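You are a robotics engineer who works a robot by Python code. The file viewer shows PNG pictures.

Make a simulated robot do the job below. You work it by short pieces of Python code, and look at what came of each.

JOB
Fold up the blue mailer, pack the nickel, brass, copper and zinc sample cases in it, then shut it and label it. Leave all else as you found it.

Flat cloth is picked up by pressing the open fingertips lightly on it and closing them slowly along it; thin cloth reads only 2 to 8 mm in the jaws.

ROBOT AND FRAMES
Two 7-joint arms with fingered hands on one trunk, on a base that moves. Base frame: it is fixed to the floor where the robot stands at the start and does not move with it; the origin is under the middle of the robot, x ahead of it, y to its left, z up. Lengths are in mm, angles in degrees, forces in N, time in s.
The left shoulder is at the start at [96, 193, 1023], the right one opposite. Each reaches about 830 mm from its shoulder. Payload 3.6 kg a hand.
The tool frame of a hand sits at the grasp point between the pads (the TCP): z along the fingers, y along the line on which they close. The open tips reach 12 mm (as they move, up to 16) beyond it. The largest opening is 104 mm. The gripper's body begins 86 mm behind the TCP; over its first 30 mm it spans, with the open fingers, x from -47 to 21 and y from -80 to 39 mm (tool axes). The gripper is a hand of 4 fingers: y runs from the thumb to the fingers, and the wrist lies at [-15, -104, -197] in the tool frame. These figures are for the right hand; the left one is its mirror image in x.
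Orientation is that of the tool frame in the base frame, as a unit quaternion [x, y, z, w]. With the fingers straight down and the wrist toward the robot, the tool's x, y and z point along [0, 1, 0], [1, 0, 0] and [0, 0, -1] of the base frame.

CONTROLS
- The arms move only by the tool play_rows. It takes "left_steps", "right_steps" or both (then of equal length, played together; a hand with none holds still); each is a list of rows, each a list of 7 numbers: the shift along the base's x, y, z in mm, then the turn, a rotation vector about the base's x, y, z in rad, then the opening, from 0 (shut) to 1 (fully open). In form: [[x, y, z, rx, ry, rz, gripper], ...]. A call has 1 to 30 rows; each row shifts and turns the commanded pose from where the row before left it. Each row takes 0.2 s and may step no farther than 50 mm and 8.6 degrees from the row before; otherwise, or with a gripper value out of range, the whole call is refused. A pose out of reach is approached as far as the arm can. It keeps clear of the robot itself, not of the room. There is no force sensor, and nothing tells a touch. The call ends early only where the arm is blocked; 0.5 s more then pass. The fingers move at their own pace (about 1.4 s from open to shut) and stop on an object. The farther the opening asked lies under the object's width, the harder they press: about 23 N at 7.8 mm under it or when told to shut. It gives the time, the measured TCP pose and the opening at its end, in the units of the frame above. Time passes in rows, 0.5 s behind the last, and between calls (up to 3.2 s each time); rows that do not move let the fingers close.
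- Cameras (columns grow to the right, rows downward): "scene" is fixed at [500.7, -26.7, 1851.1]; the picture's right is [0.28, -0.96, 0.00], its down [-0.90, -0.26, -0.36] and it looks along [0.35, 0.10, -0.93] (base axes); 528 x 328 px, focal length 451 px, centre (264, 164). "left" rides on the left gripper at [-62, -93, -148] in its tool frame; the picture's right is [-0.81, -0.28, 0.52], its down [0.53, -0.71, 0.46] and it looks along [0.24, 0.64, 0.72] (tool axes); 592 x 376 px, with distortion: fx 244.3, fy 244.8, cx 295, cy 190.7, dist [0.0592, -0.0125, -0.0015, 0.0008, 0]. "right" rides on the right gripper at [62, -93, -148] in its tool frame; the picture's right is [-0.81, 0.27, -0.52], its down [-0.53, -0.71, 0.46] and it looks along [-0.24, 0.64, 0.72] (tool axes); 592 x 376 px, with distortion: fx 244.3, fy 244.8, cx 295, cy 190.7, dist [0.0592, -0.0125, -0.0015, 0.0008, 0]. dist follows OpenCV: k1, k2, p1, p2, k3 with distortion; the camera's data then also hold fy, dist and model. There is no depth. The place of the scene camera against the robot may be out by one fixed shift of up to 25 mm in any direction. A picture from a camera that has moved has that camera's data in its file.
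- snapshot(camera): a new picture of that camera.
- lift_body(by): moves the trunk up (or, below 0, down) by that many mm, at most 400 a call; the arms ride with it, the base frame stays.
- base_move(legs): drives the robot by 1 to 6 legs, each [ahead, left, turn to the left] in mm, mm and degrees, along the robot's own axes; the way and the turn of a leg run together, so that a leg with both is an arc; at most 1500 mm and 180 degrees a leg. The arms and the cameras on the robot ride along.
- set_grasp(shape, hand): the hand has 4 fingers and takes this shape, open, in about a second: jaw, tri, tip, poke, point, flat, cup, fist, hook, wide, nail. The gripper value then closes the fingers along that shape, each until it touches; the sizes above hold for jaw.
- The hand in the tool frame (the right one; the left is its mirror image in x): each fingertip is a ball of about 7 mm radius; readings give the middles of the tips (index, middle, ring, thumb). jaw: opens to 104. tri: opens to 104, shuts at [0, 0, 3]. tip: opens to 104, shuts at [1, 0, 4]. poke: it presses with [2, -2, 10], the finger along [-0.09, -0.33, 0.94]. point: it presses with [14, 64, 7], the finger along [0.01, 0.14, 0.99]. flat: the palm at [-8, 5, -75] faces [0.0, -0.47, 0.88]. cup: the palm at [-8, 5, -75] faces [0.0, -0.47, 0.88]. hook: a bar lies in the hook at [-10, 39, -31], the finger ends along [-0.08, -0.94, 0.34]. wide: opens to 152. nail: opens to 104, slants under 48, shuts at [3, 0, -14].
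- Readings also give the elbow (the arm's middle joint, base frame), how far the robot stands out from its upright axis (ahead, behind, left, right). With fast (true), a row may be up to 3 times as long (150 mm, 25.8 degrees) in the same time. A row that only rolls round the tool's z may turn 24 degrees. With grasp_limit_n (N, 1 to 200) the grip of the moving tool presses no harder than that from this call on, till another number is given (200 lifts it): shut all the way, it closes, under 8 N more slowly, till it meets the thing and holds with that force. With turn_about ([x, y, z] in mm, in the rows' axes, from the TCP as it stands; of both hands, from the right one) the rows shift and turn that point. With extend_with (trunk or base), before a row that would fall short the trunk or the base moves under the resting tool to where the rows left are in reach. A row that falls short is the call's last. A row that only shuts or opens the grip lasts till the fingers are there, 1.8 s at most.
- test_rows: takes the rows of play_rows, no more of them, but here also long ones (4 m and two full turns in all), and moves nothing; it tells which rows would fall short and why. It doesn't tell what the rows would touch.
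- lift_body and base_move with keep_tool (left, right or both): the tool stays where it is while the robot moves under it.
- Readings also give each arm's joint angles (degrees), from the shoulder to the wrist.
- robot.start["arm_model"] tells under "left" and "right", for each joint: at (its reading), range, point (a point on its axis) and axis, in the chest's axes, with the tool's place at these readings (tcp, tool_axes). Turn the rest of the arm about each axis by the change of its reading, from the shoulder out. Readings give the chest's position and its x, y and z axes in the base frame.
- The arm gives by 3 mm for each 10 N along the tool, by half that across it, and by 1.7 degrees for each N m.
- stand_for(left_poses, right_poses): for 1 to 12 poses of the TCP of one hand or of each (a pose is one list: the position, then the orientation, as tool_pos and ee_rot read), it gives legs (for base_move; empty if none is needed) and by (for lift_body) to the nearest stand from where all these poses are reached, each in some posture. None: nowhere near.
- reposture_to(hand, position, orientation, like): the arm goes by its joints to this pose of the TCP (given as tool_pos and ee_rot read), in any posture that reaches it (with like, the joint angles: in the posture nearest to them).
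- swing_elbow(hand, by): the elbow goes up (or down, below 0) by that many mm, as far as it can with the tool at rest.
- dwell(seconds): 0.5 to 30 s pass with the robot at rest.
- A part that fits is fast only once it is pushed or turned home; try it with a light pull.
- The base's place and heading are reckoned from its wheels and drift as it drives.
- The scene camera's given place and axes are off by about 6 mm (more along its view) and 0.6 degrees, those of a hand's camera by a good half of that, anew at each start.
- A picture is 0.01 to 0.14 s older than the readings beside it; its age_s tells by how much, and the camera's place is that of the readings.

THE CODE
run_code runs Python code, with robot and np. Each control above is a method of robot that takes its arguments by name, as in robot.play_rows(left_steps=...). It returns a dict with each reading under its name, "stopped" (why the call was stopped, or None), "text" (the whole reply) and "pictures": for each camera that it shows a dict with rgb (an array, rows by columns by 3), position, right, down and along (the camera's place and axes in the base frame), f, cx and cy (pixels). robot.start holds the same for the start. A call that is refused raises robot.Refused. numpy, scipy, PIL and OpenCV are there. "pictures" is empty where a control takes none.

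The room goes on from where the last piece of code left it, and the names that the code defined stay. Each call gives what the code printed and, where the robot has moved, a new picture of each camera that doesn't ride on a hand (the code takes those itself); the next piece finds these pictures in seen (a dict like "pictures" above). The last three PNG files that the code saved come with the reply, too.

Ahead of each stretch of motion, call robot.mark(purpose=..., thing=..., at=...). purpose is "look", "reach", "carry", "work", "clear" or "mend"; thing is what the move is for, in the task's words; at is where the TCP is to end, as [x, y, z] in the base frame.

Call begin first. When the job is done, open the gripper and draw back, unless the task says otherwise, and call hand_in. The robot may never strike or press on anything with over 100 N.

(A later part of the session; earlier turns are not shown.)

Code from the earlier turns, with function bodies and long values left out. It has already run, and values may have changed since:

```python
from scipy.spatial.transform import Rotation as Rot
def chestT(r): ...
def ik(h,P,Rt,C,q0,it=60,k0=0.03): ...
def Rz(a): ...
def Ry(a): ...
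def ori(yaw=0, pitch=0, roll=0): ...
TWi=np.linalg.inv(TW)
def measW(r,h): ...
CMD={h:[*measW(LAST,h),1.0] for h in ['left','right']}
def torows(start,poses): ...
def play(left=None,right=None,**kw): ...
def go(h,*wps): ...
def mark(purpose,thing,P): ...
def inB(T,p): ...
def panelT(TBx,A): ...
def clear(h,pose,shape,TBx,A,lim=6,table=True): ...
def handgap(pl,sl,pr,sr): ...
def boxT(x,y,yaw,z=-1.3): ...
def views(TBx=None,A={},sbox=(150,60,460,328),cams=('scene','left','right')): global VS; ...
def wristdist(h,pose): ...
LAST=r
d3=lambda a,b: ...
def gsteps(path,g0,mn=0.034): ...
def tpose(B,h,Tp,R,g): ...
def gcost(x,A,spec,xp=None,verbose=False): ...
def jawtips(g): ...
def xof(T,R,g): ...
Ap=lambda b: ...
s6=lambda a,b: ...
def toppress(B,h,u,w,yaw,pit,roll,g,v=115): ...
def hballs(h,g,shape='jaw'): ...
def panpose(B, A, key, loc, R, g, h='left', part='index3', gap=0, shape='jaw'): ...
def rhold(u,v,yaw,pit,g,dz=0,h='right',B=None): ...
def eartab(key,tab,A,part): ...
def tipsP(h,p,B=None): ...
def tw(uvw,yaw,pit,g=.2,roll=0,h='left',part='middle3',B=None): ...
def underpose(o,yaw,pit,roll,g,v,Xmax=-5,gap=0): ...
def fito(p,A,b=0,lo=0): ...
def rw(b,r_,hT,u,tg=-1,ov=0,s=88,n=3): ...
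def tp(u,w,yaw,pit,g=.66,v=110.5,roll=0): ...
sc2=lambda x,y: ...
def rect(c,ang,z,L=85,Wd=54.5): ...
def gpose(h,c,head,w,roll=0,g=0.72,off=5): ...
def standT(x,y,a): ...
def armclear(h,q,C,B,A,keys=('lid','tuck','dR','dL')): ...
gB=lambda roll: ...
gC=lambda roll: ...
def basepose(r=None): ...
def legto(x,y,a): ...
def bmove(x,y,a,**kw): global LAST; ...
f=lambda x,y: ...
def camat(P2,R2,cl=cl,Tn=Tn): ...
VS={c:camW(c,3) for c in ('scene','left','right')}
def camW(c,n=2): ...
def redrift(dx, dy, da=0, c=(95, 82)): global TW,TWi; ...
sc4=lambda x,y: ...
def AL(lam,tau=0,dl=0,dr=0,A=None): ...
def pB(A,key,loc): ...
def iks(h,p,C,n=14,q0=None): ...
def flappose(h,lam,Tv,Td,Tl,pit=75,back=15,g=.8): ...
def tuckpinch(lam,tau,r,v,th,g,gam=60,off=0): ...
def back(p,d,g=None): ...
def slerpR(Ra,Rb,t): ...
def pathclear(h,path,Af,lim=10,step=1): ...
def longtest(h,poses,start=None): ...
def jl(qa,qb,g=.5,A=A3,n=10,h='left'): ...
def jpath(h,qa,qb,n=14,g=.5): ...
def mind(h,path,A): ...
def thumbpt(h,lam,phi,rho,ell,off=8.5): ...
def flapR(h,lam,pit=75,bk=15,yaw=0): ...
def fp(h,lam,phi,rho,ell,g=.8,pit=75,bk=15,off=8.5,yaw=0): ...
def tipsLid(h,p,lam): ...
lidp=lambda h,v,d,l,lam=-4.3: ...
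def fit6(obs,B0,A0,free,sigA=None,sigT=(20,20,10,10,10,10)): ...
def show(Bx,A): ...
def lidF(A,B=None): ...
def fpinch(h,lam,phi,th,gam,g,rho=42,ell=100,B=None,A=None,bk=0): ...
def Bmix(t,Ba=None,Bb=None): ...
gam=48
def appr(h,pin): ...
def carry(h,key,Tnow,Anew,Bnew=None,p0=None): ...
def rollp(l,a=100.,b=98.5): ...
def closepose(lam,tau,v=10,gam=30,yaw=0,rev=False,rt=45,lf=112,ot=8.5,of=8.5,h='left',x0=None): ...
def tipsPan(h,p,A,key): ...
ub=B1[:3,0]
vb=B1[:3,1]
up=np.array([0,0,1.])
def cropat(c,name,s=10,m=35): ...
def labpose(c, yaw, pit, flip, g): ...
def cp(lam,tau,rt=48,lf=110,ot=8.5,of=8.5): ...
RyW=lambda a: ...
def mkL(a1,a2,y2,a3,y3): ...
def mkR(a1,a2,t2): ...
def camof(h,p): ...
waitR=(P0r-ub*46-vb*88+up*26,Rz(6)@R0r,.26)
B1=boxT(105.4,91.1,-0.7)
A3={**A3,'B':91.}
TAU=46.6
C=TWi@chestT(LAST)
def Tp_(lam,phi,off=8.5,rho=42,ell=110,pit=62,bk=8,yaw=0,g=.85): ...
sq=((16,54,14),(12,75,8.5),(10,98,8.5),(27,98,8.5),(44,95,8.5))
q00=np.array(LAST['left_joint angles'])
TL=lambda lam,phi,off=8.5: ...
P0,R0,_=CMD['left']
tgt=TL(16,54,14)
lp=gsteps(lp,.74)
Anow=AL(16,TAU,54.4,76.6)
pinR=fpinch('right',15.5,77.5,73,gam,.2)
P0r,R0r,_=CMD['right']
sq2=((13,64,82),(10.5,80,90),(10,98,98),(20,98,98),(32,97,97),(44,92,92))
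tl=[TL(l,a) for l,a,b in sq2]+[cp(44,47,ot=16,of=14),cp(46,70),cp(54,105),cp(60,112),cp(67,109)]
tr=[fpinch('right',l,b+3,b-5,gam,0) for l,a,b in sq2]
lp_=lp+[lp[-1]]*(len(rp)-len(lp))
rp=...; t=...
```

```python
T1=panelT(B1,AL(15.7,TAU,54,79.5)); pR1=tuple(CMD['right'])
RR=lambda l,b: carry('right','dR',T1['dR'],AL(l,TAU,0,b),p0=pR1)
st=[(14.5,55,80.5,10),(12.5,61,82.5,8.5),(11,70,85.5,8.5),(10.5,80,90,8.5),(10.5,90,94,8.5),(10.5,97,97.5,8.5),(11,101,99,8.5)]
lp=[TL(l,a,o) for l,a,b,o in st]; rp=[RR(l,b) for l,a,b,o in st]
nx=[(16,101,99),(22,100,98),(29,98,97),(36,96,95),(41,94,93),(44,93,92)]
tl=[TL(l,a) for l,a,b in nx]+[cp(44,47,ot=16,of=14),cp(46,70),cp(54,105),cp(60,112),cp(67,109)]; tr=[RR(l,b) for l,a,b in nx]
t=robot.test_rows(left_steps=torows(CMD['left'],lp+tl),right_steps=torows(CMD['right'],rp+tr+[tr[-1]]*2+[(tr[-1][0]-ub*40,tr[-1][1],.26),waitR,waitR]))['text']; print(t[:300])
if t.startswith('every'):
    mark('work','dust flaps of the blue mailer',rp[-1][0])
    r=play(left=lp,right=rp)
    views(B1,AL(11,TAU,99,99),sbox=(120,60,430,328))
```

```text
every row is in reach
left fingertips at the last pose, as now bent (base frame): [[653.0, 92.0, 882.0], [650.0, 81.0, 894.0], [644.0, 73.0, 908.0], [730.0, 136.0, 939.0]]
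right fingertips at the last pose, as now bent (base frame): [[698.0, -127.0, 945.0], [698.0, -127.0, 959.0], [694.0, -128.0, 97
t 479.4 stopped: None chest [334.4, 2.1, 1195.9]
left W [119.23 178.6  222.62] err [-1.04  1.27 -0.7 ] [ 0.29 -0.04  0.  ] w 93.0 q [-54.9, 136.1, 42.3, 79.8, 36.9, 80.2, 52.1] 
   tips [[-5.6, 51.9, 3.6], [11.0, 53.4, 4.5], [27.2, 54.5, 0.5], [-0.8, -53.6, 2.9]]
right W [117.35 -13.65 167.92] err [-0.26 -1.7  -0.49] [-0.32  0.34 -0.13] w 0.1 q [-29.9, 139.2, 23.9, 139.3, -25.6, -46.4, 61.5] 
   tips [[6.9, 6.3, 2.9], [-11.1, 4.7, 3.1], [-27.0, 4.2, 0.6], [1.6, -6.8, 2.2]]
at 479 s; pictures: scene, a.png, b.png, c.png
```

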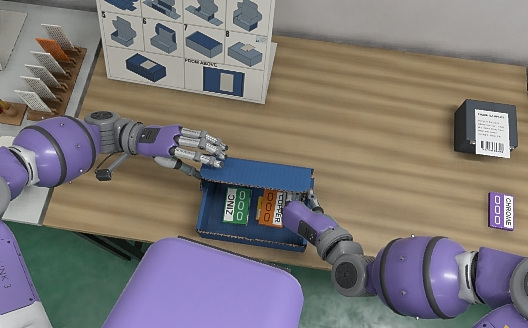

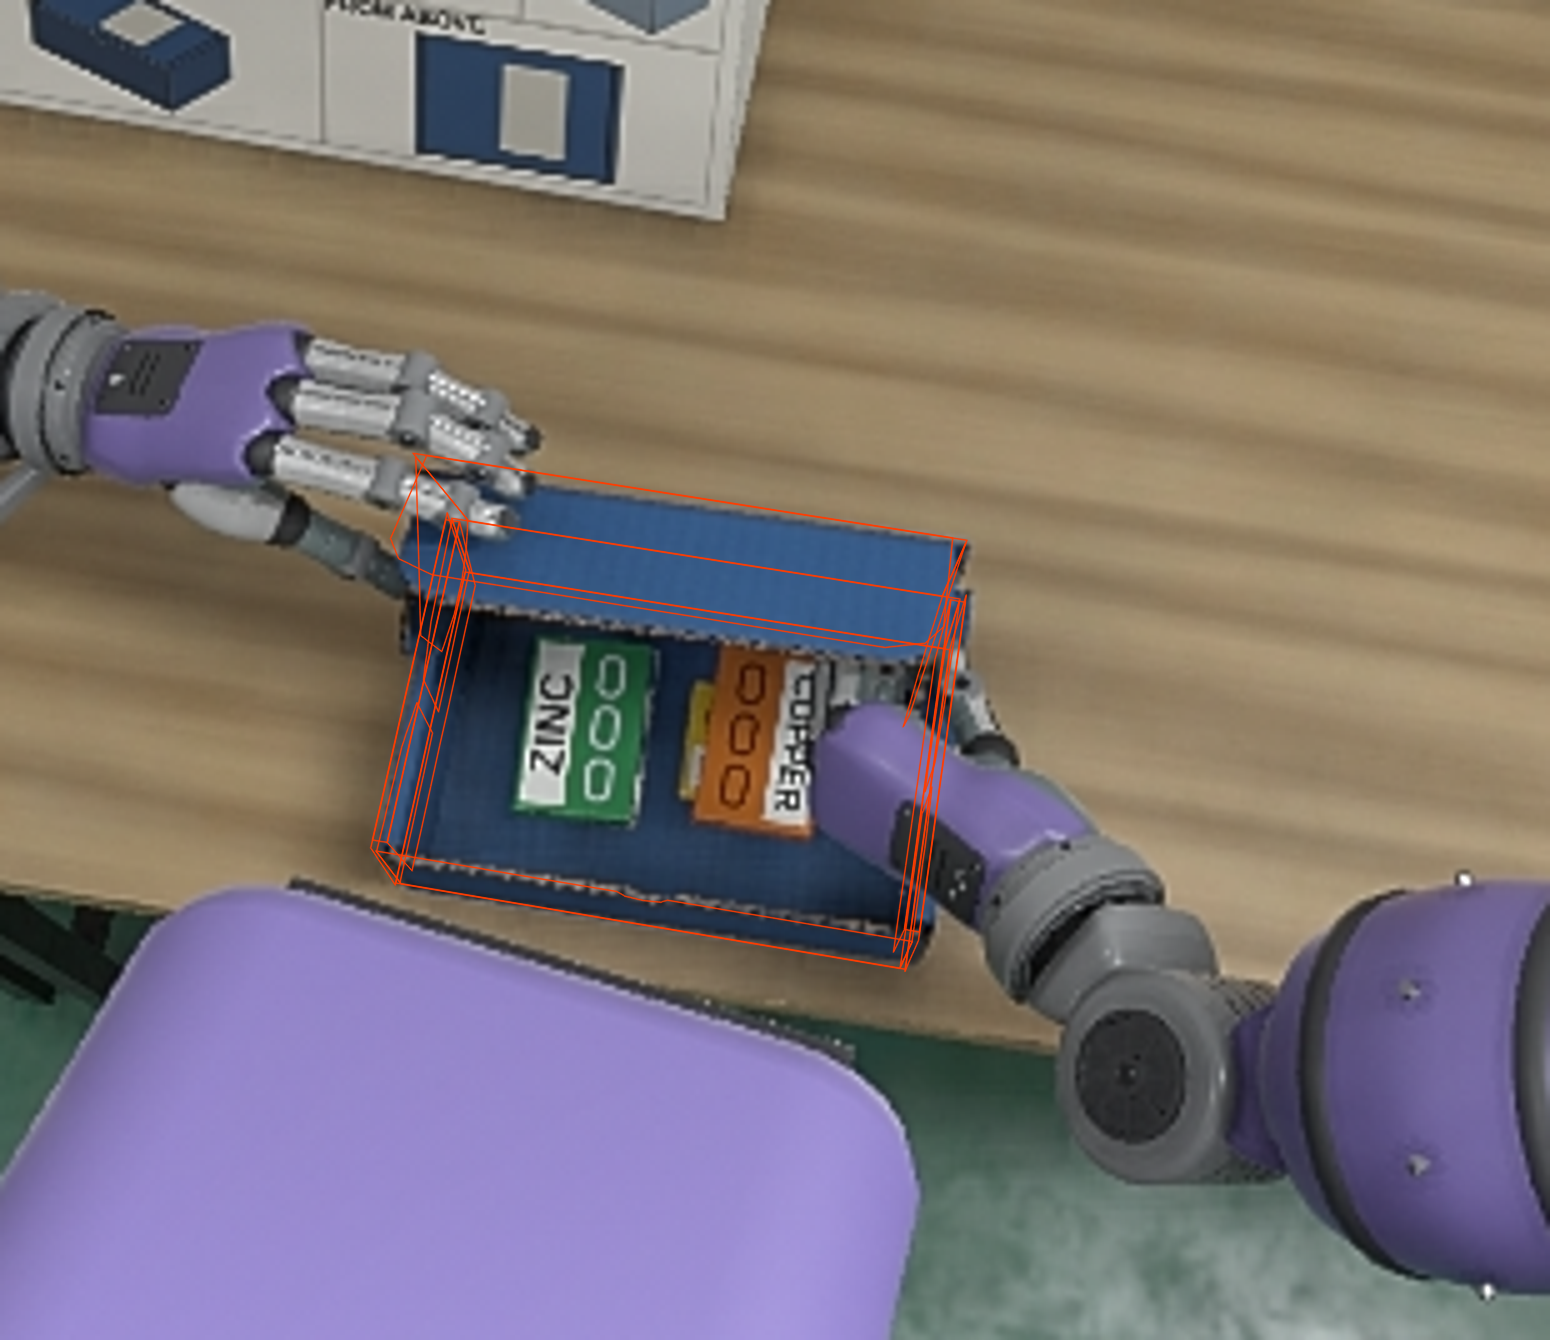

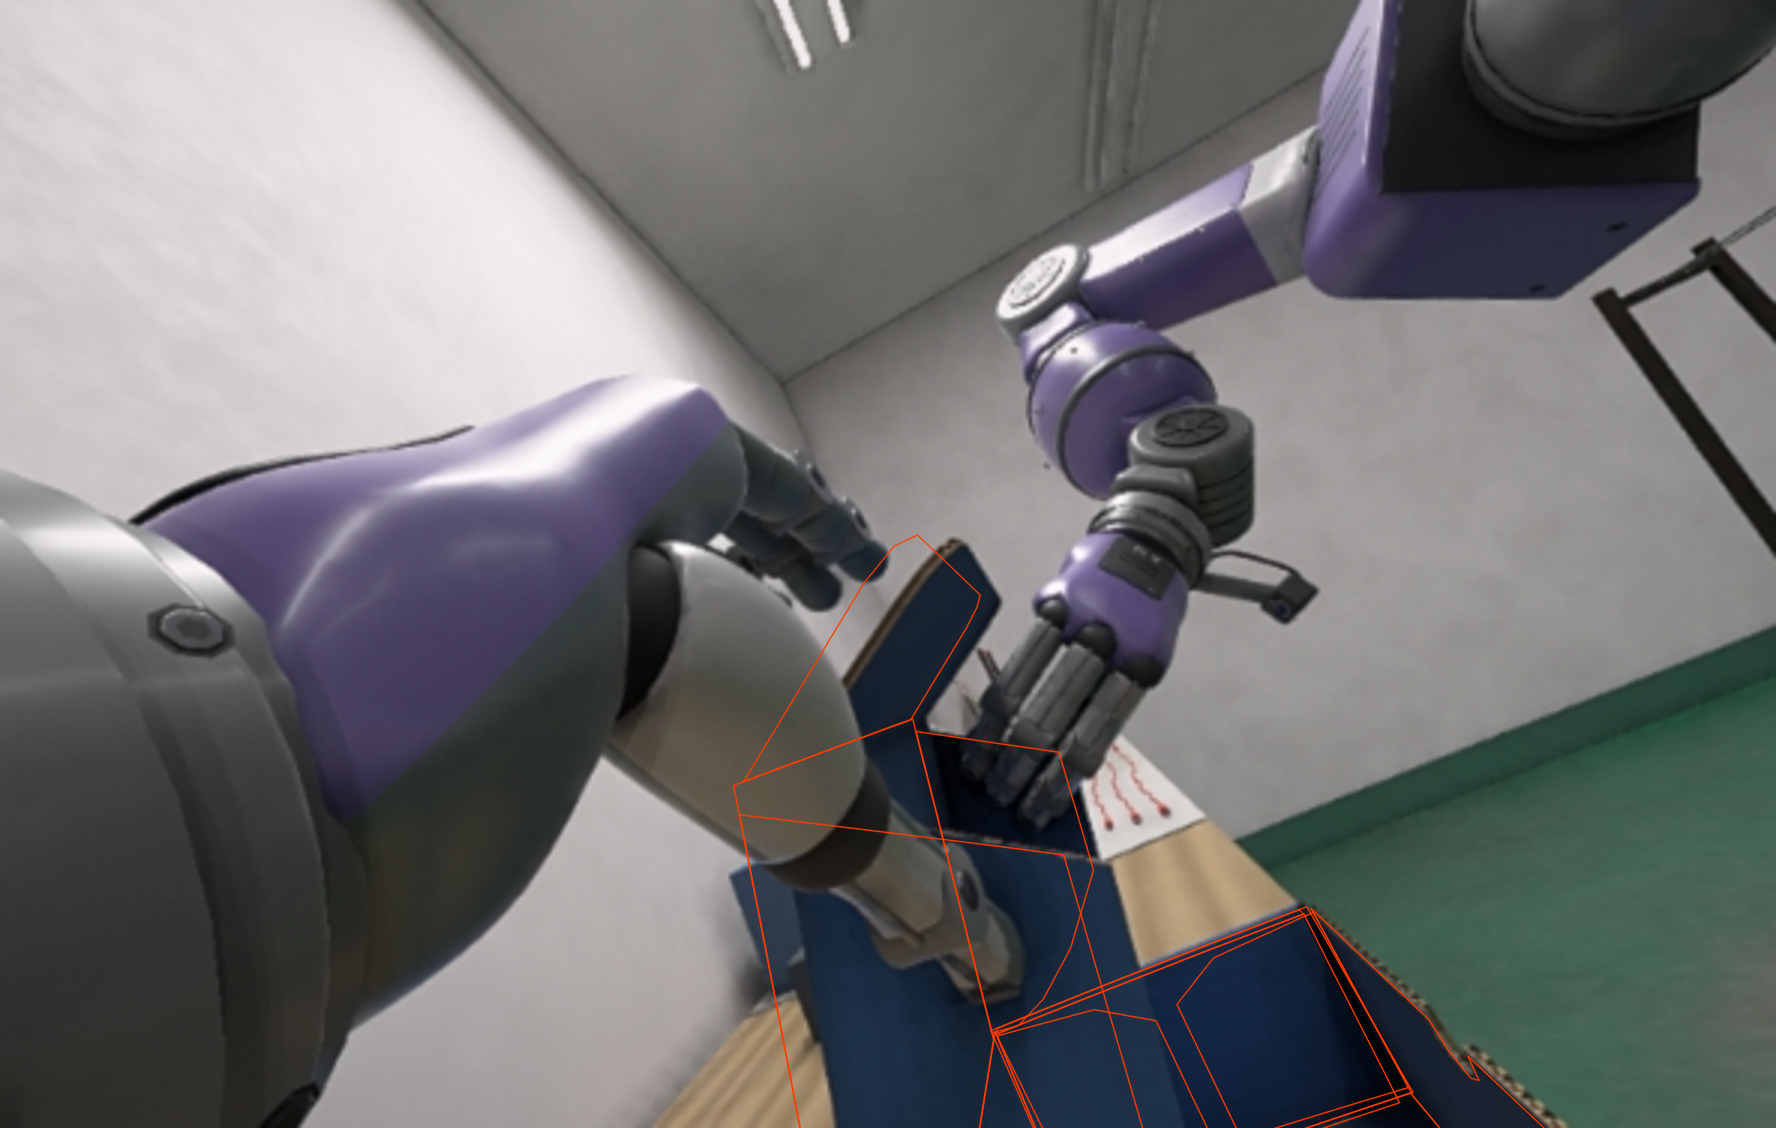

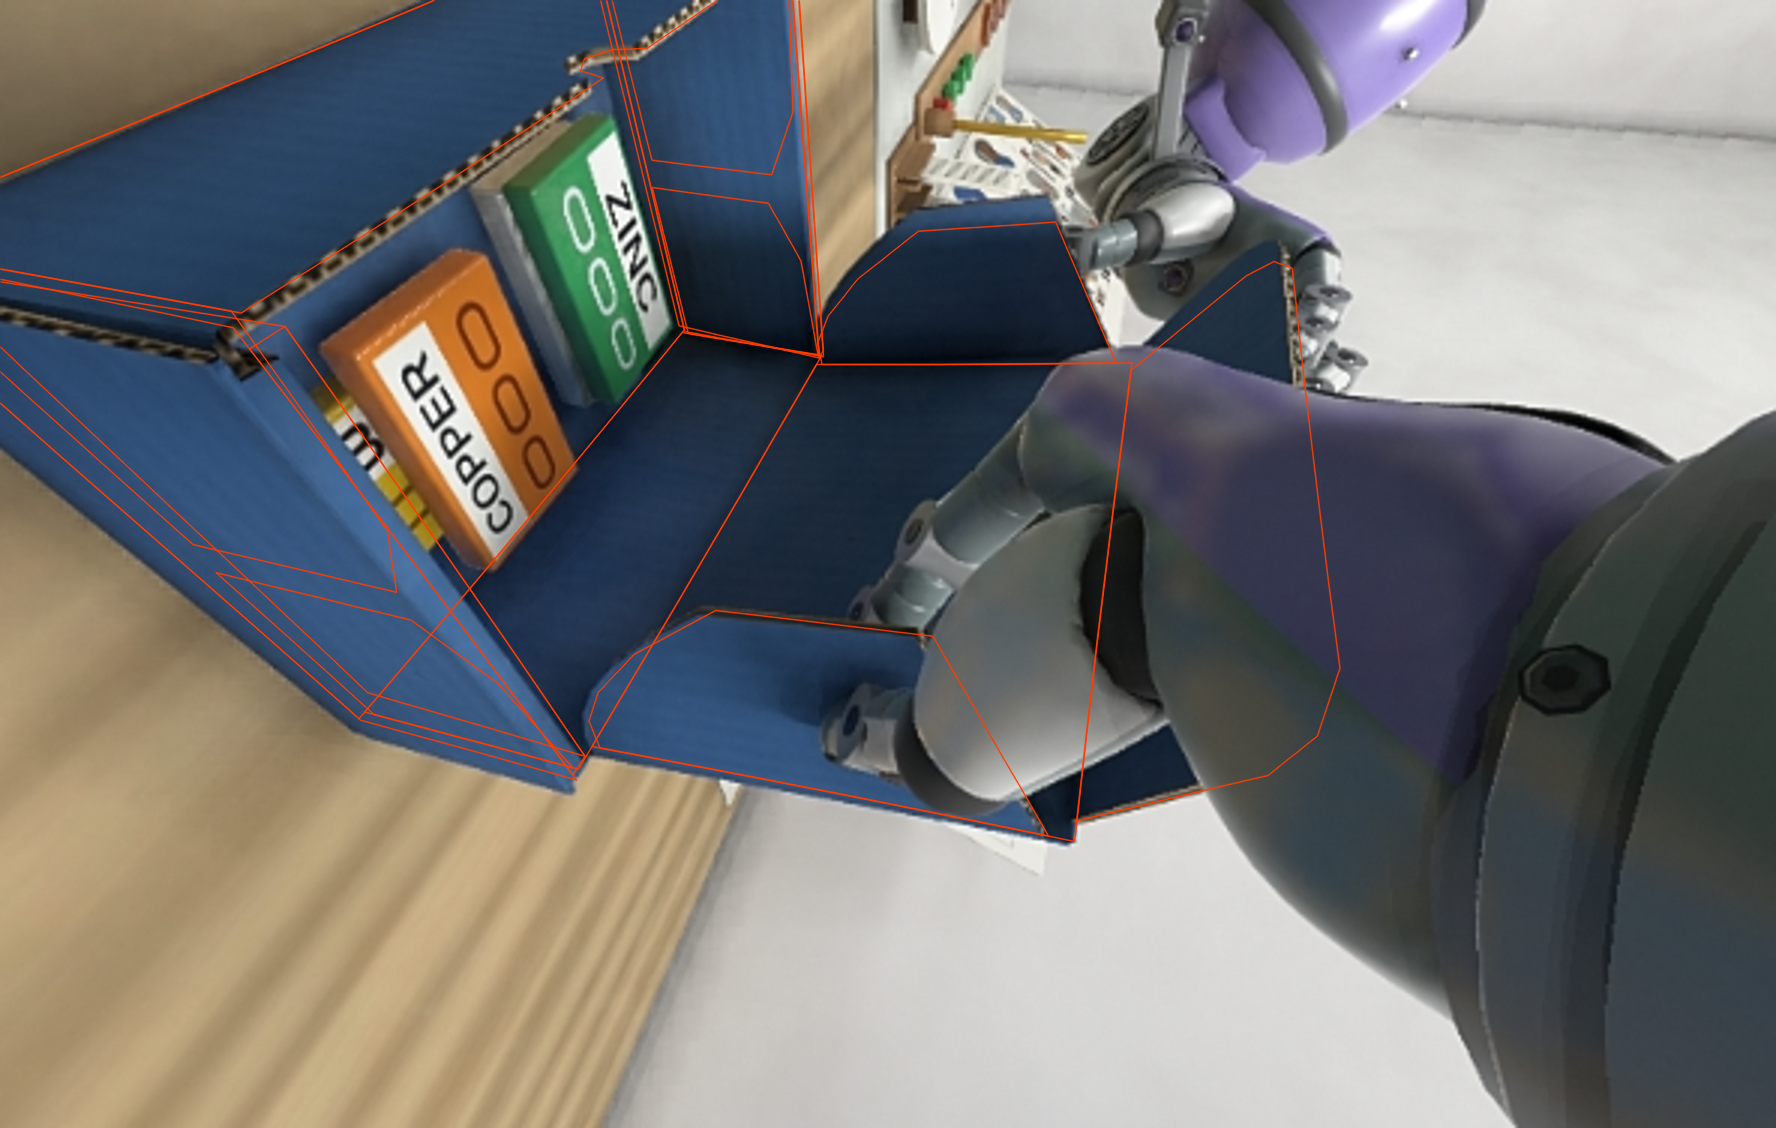

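```python
L_,R_,S_=VS['left'],VS['right'],VS['scene']
obs=[(S_,'F',(-154.7,-116.5,0),sc2(930,931)),(S_,'F',(-154.7,116.5,0),sc2(386,855)),(S_,'lid',(305.5,-108.5,0),sc2(968,544)),(S_,'tuck',(377,-83,0),sc2(895,662)),(S_,'tuck',(377,83,0),sc2(447,604)),(S_,'dL',(274.5,176,0),sc2(405,650)),
(L_,'F',(-154.7,-116.5,0),d3(1310,906)),(L_,'dL',(274.5,176,0),d3(1110,862)),(L_,'tuck',(377,83,0),d3(958,540)),(L_,'tuck',(377,-83,0),d3(999,598)),(L_,'F',(-154.7,-11,0),d3(1432,1018)),
(R_,'F',(-154.7,-116.5,0),d3(219,338)),(R_,'oR',(78.5,-119,-1.5),d3(350,731)),(R_,'oR',(78.5,-196.5,-1.5),d3(571,795)),(R_,'dL',(221,176,0),d3(921,208)),(R_,'dL',(274.5,176,0),d3(1052,197)),(R_,'dR',(221,-176,0),d3(706,610)),(R_,'lid',(305.5,-108.5,-1),d3(1075,843)),(R_,'F',(-154.7,-11,0),d3(588,87))]
Bt,A4=fit6(obs,B1,AL(12,46,92,99),['B','lid','tuck','dL','dR'],{'B':3},sigT=(20,20,2,1,1,10))
show(Bt,A4)
def tipsOn(h,T,r=None):
    r=r or LAST; P,R=measW(r,h); t=np.array(r[h+'_fingertips'])@R.T+P; return (t-T[:3,3])@T[:3,:3]
PT=panelT(Bt,A4); print((tipsOn('left',PT['dL'])[3]-[155,108.5,0]).round(1),(tipsOn('left',PT['tuck'])[0]-[305.5,0,0]).round(1),(tipsOn('right',PT['dR'])-[155,-108.5,0]).round(1).tolist())
```

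```text
d [ 0.  -4.  -1.1 -0.4 -0.2  0.8] {'B': 93.2, 'lid': 8.3, 'tuck': 49.4, 'dL': 91.8, 'dR': 100.1} lam 11.6 res [-1.4, 1.7, -0.0, 0.6, 0.4, 1.2, -1.2, 1.3, -2.3, -0.2, -0.1, 0.4, -1.8, 0.5, -2.8, -0.0, 0.0, 0.1, -0.8, 0.0, -2.9, -0.7, -0.2, 0.0, 1.1, 1.0, -0.1, -0.7, -2.0, -0.1, 0.3, -0.7, -0.4, -0.2, -0.5, 0.3, -0.0, -1.1]
 base corners [[28.2, -32.1, -1.9], [183.2, -31.7, -1.4], [182.6, 206.3, -2.9], [27.6, 205.9, -3.4]]
[109.9  38.8  -6. ] [ 51.3  62.7 -23.1] [[95.6, -45.0, 5.2], [108.5, -32.4, 5.1], [121.8, -23.3, 5.7], [99.9, -40.4, -7.4]]
at 479 s; pictures: a.png, b.png, c.png
```

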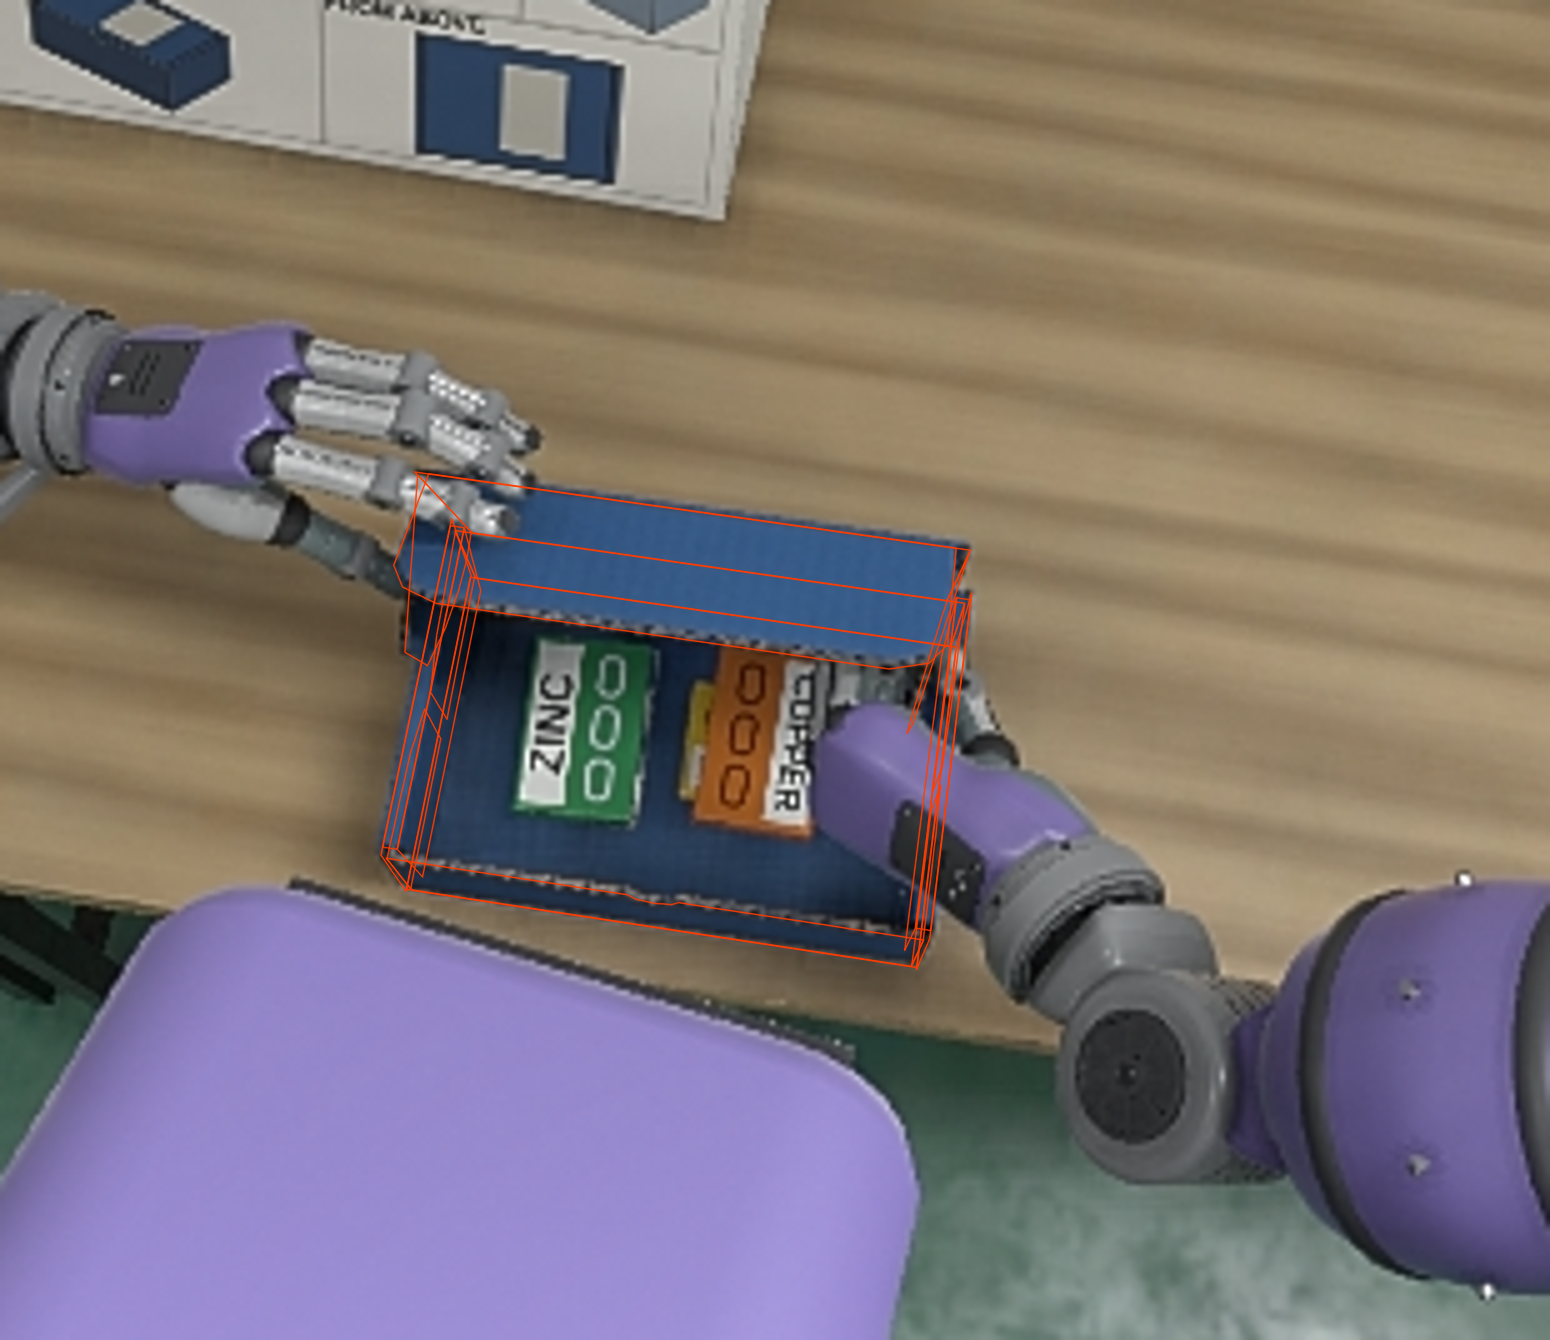

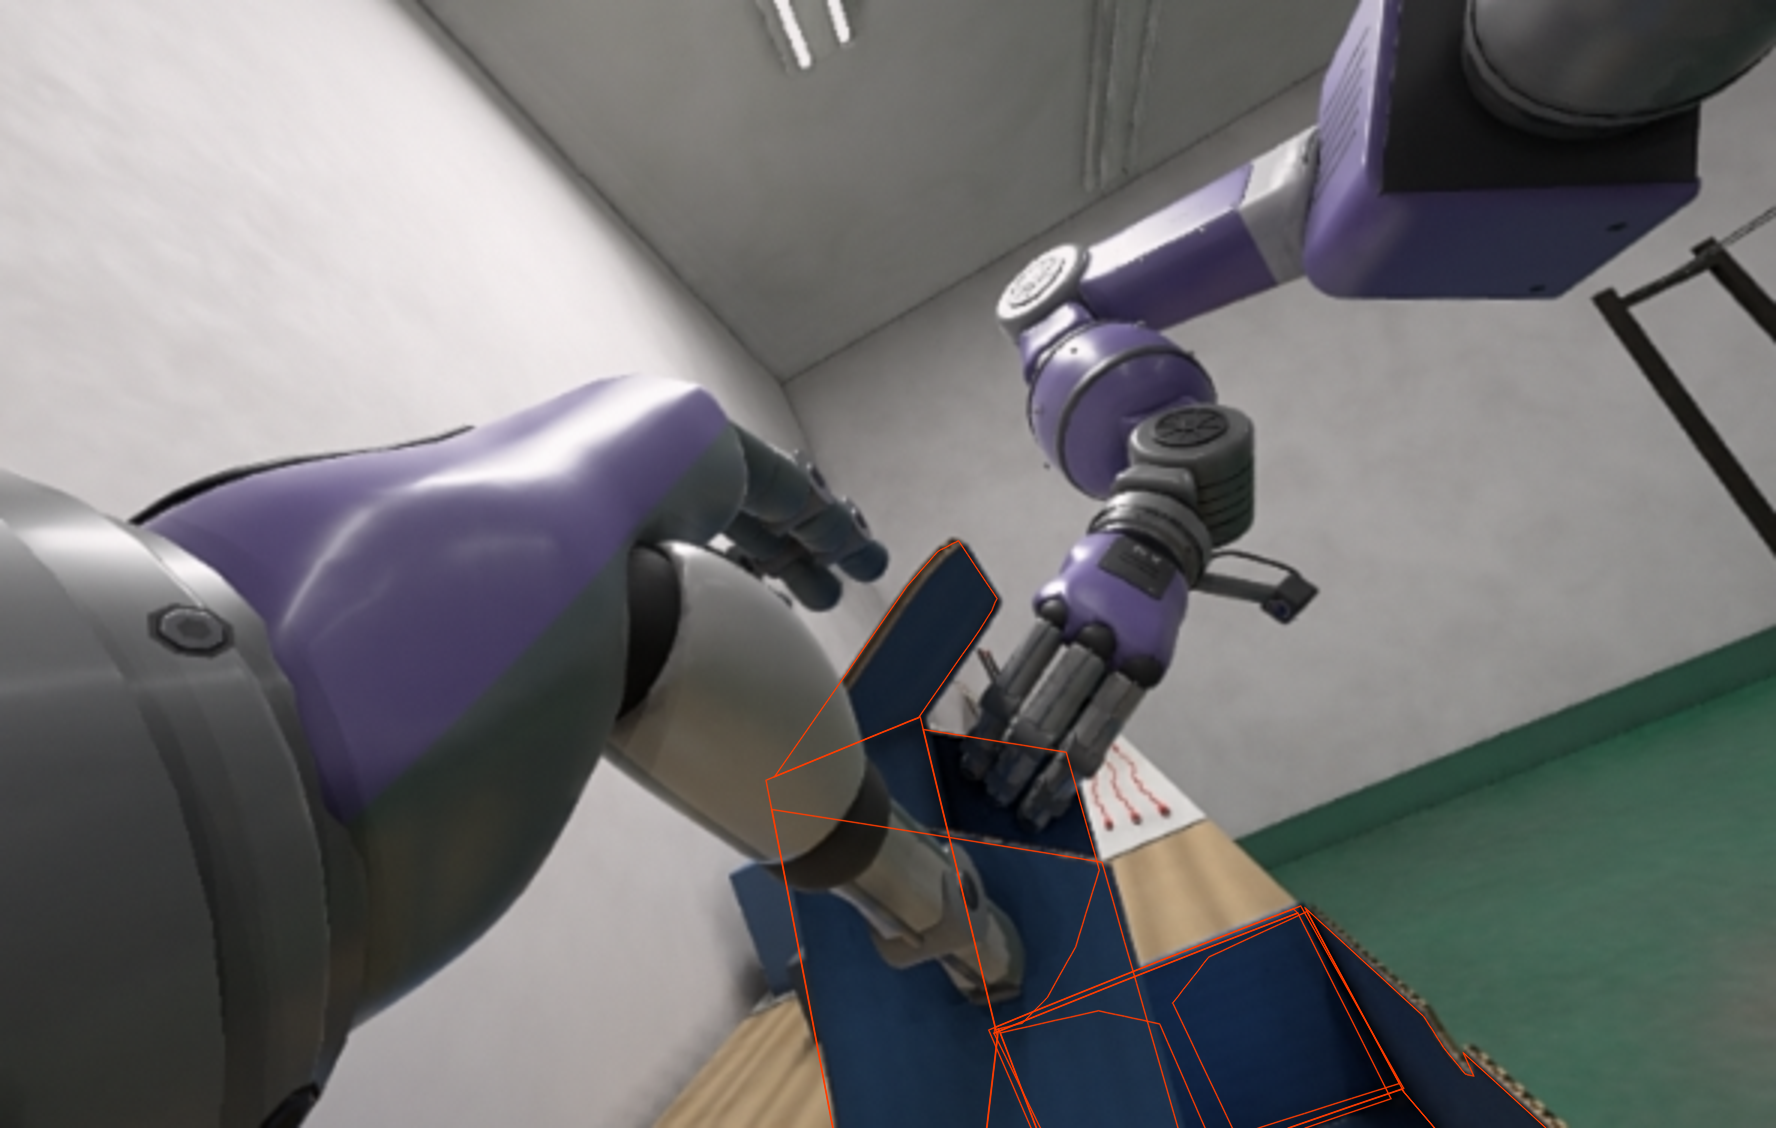

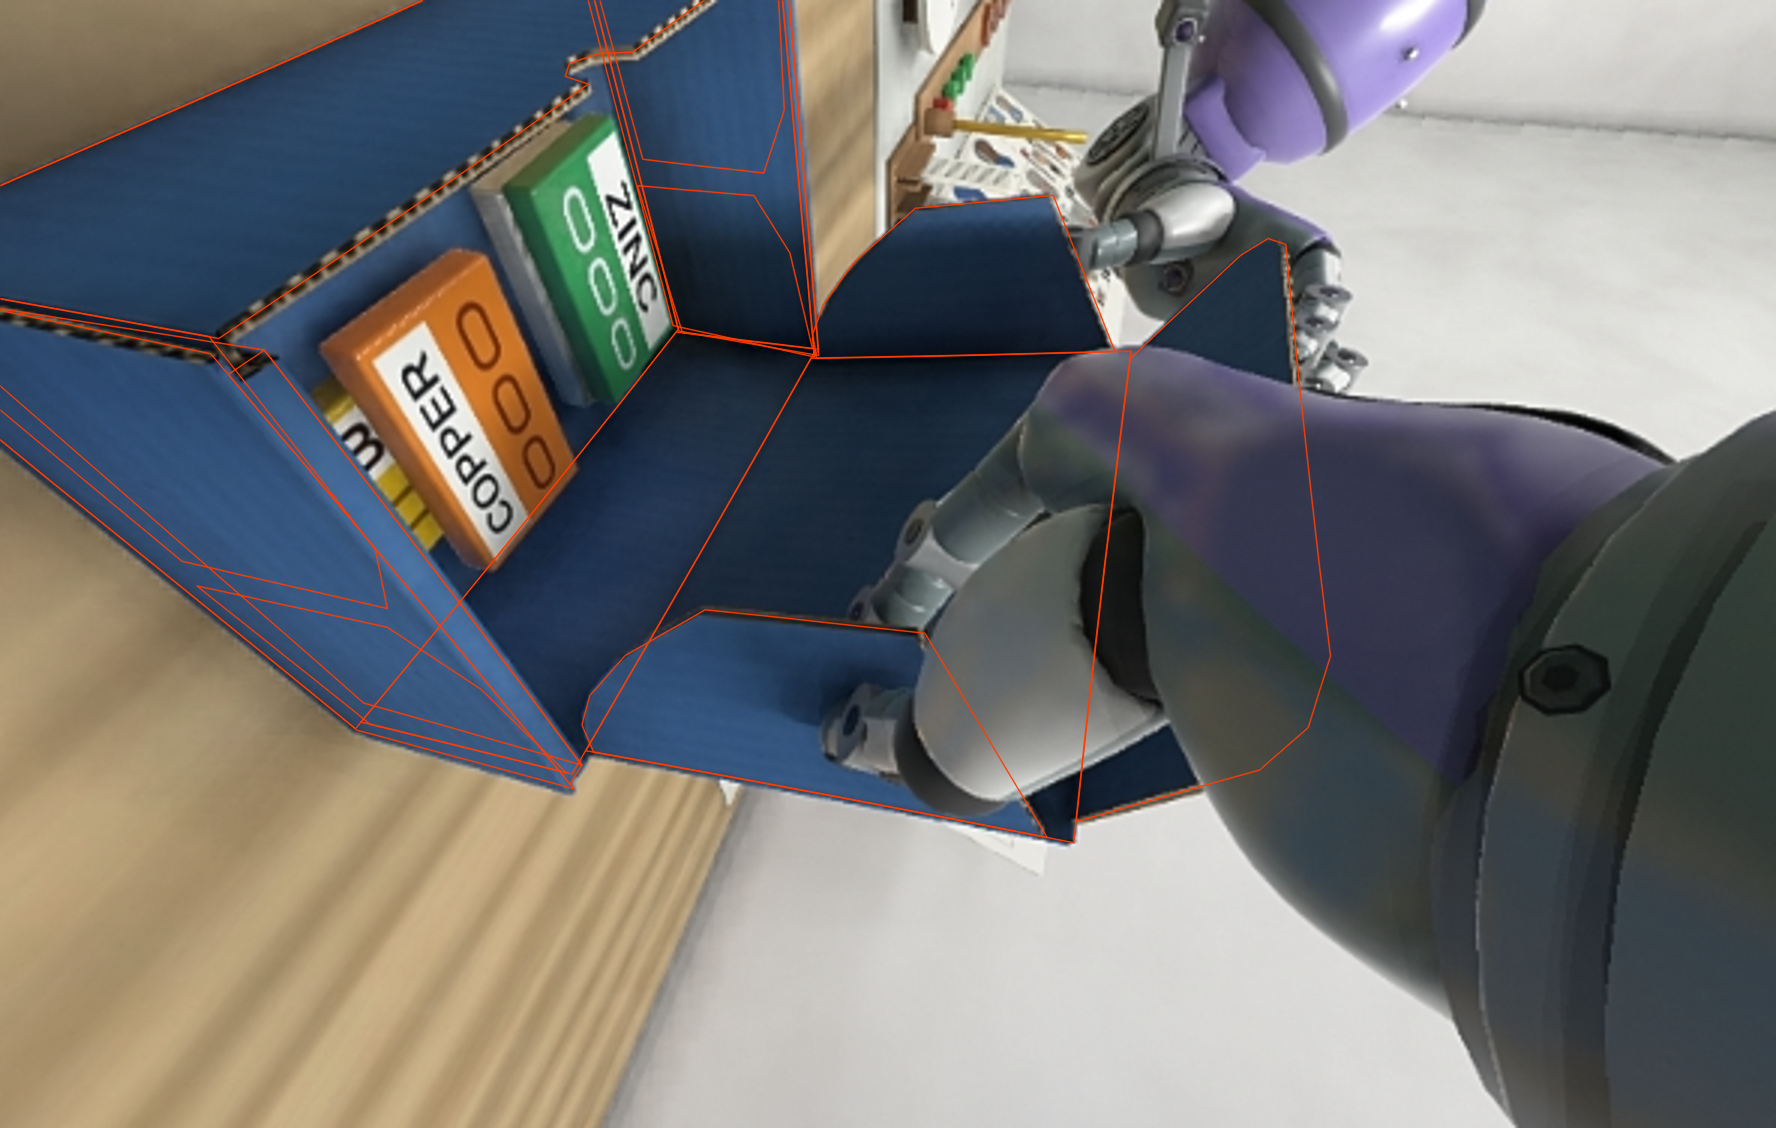

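```python
B1=boxT(105.2,87.1,0.1); A3={**A3,'B':92.5}; TAU=48.5
T2=panelT(B1,AL(11.6,TAU,91.8,100.1)); pL2=tuple(CMD['left']); pR2=tuple(CMD['right'])
def LL(l,a):
    D=panelT(B1,AL(l,TAU))['lid']@np.linalg.inv(T2['lid']); return (inB(D,pL2[0])-B1[:3,1]*39*np.radians(a-91.8),D[:3,:3]@pL2[1],pL2[2])
RR=lambda l,b: carry('right','dR',T2['dR'],AL(l,TAU,0,b),p0=pR2)
st=[(11.6,96,100),(12.2,99.5,100),(14.5,100,100),(18.5,100,99.5),(23.5,100,99),(29,99,98),(34.5,98,97),(39,96.5,95.5),(42,95.5,94.5),(43.5,95,94)]
lp=[LL(l,a) for l,a,b in st]; rp=[RR(l,b) for l,a,b in st]
print(clear('left',lp[-1],'jaw',B1,AL(43.5,TAU,95,94),lim=16),clear('right',rp[-1],'jaw',B1,AL(43.5,TAU,95,94),lim=16))
tl=[cp(44,48,ot=16,of=14),cp(46,70),cp(54,105),cp(60,112),cp(67,109)]
t=robot.test_rows(left_steps=torows(CMD['left'],lp+tl),right_steps=torows(CMD['right'],rp+[rp[-1]]*2+[(rp[-1][0]-ub*40,rp[-1][1],.26),waitR,waitR]))['text']; print(t[:200])
if t.startswith('every'):
    mark('work','lid of the blue mailer',rp[-1][0])
    r=play(left=lp,right=rp)
    views(B1,AL(43,TAU,94,94),sbox=(120,60,430,328))
```

```text
{'tuck': (12.8, 'index3', 'out'), 'dL': (-4.2, 'th3', 'out')} {'dR': (-3.7, 'th3', 'out')}
every row is in reach
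left fingertips at the last pose, as now bent (base frame): [[651.0, 86.0, 882.0], [648.0, 75.0, 894.0], [643.0, 67.0, 908.0], [727.0, 132.0, 939.0]]
right fingertips at the last
t 481.9 stopped: None chest [334.3, 2.1, 1195.8]
left W [ 51.85 176.78 169.72] err [ 0.47  1.75 -0.25] [-0.19  0.01  0.01] w 91.9 q [-55.8, 127.3, 40.6, 96.3, 25.8, 71.5, 14.1] 
   tips [[-5.6, 51.9, 3.6], [11.0, 53.4, 4.5], [27.2, 54.5, 0.5], [0.1, -53.2, 3.1]]
right W [ 76.1  -17.05 123.22] err [-1.54 -0.51  1.97] [ 0.02  0.05 -0.01] w 0.2 q [-65.4, 135.4, 26.0, 131.0, -68.3, -75.6, 41.5] 
   tips [[6.2, 6.2, 4.2], [-9.3, 5.1, 3.2], [-27.2, 2.8, 0.2], [1.6, -6.8, 2.2]]
at 482 s; pictures: scene, a.png, b.png, c.png
```

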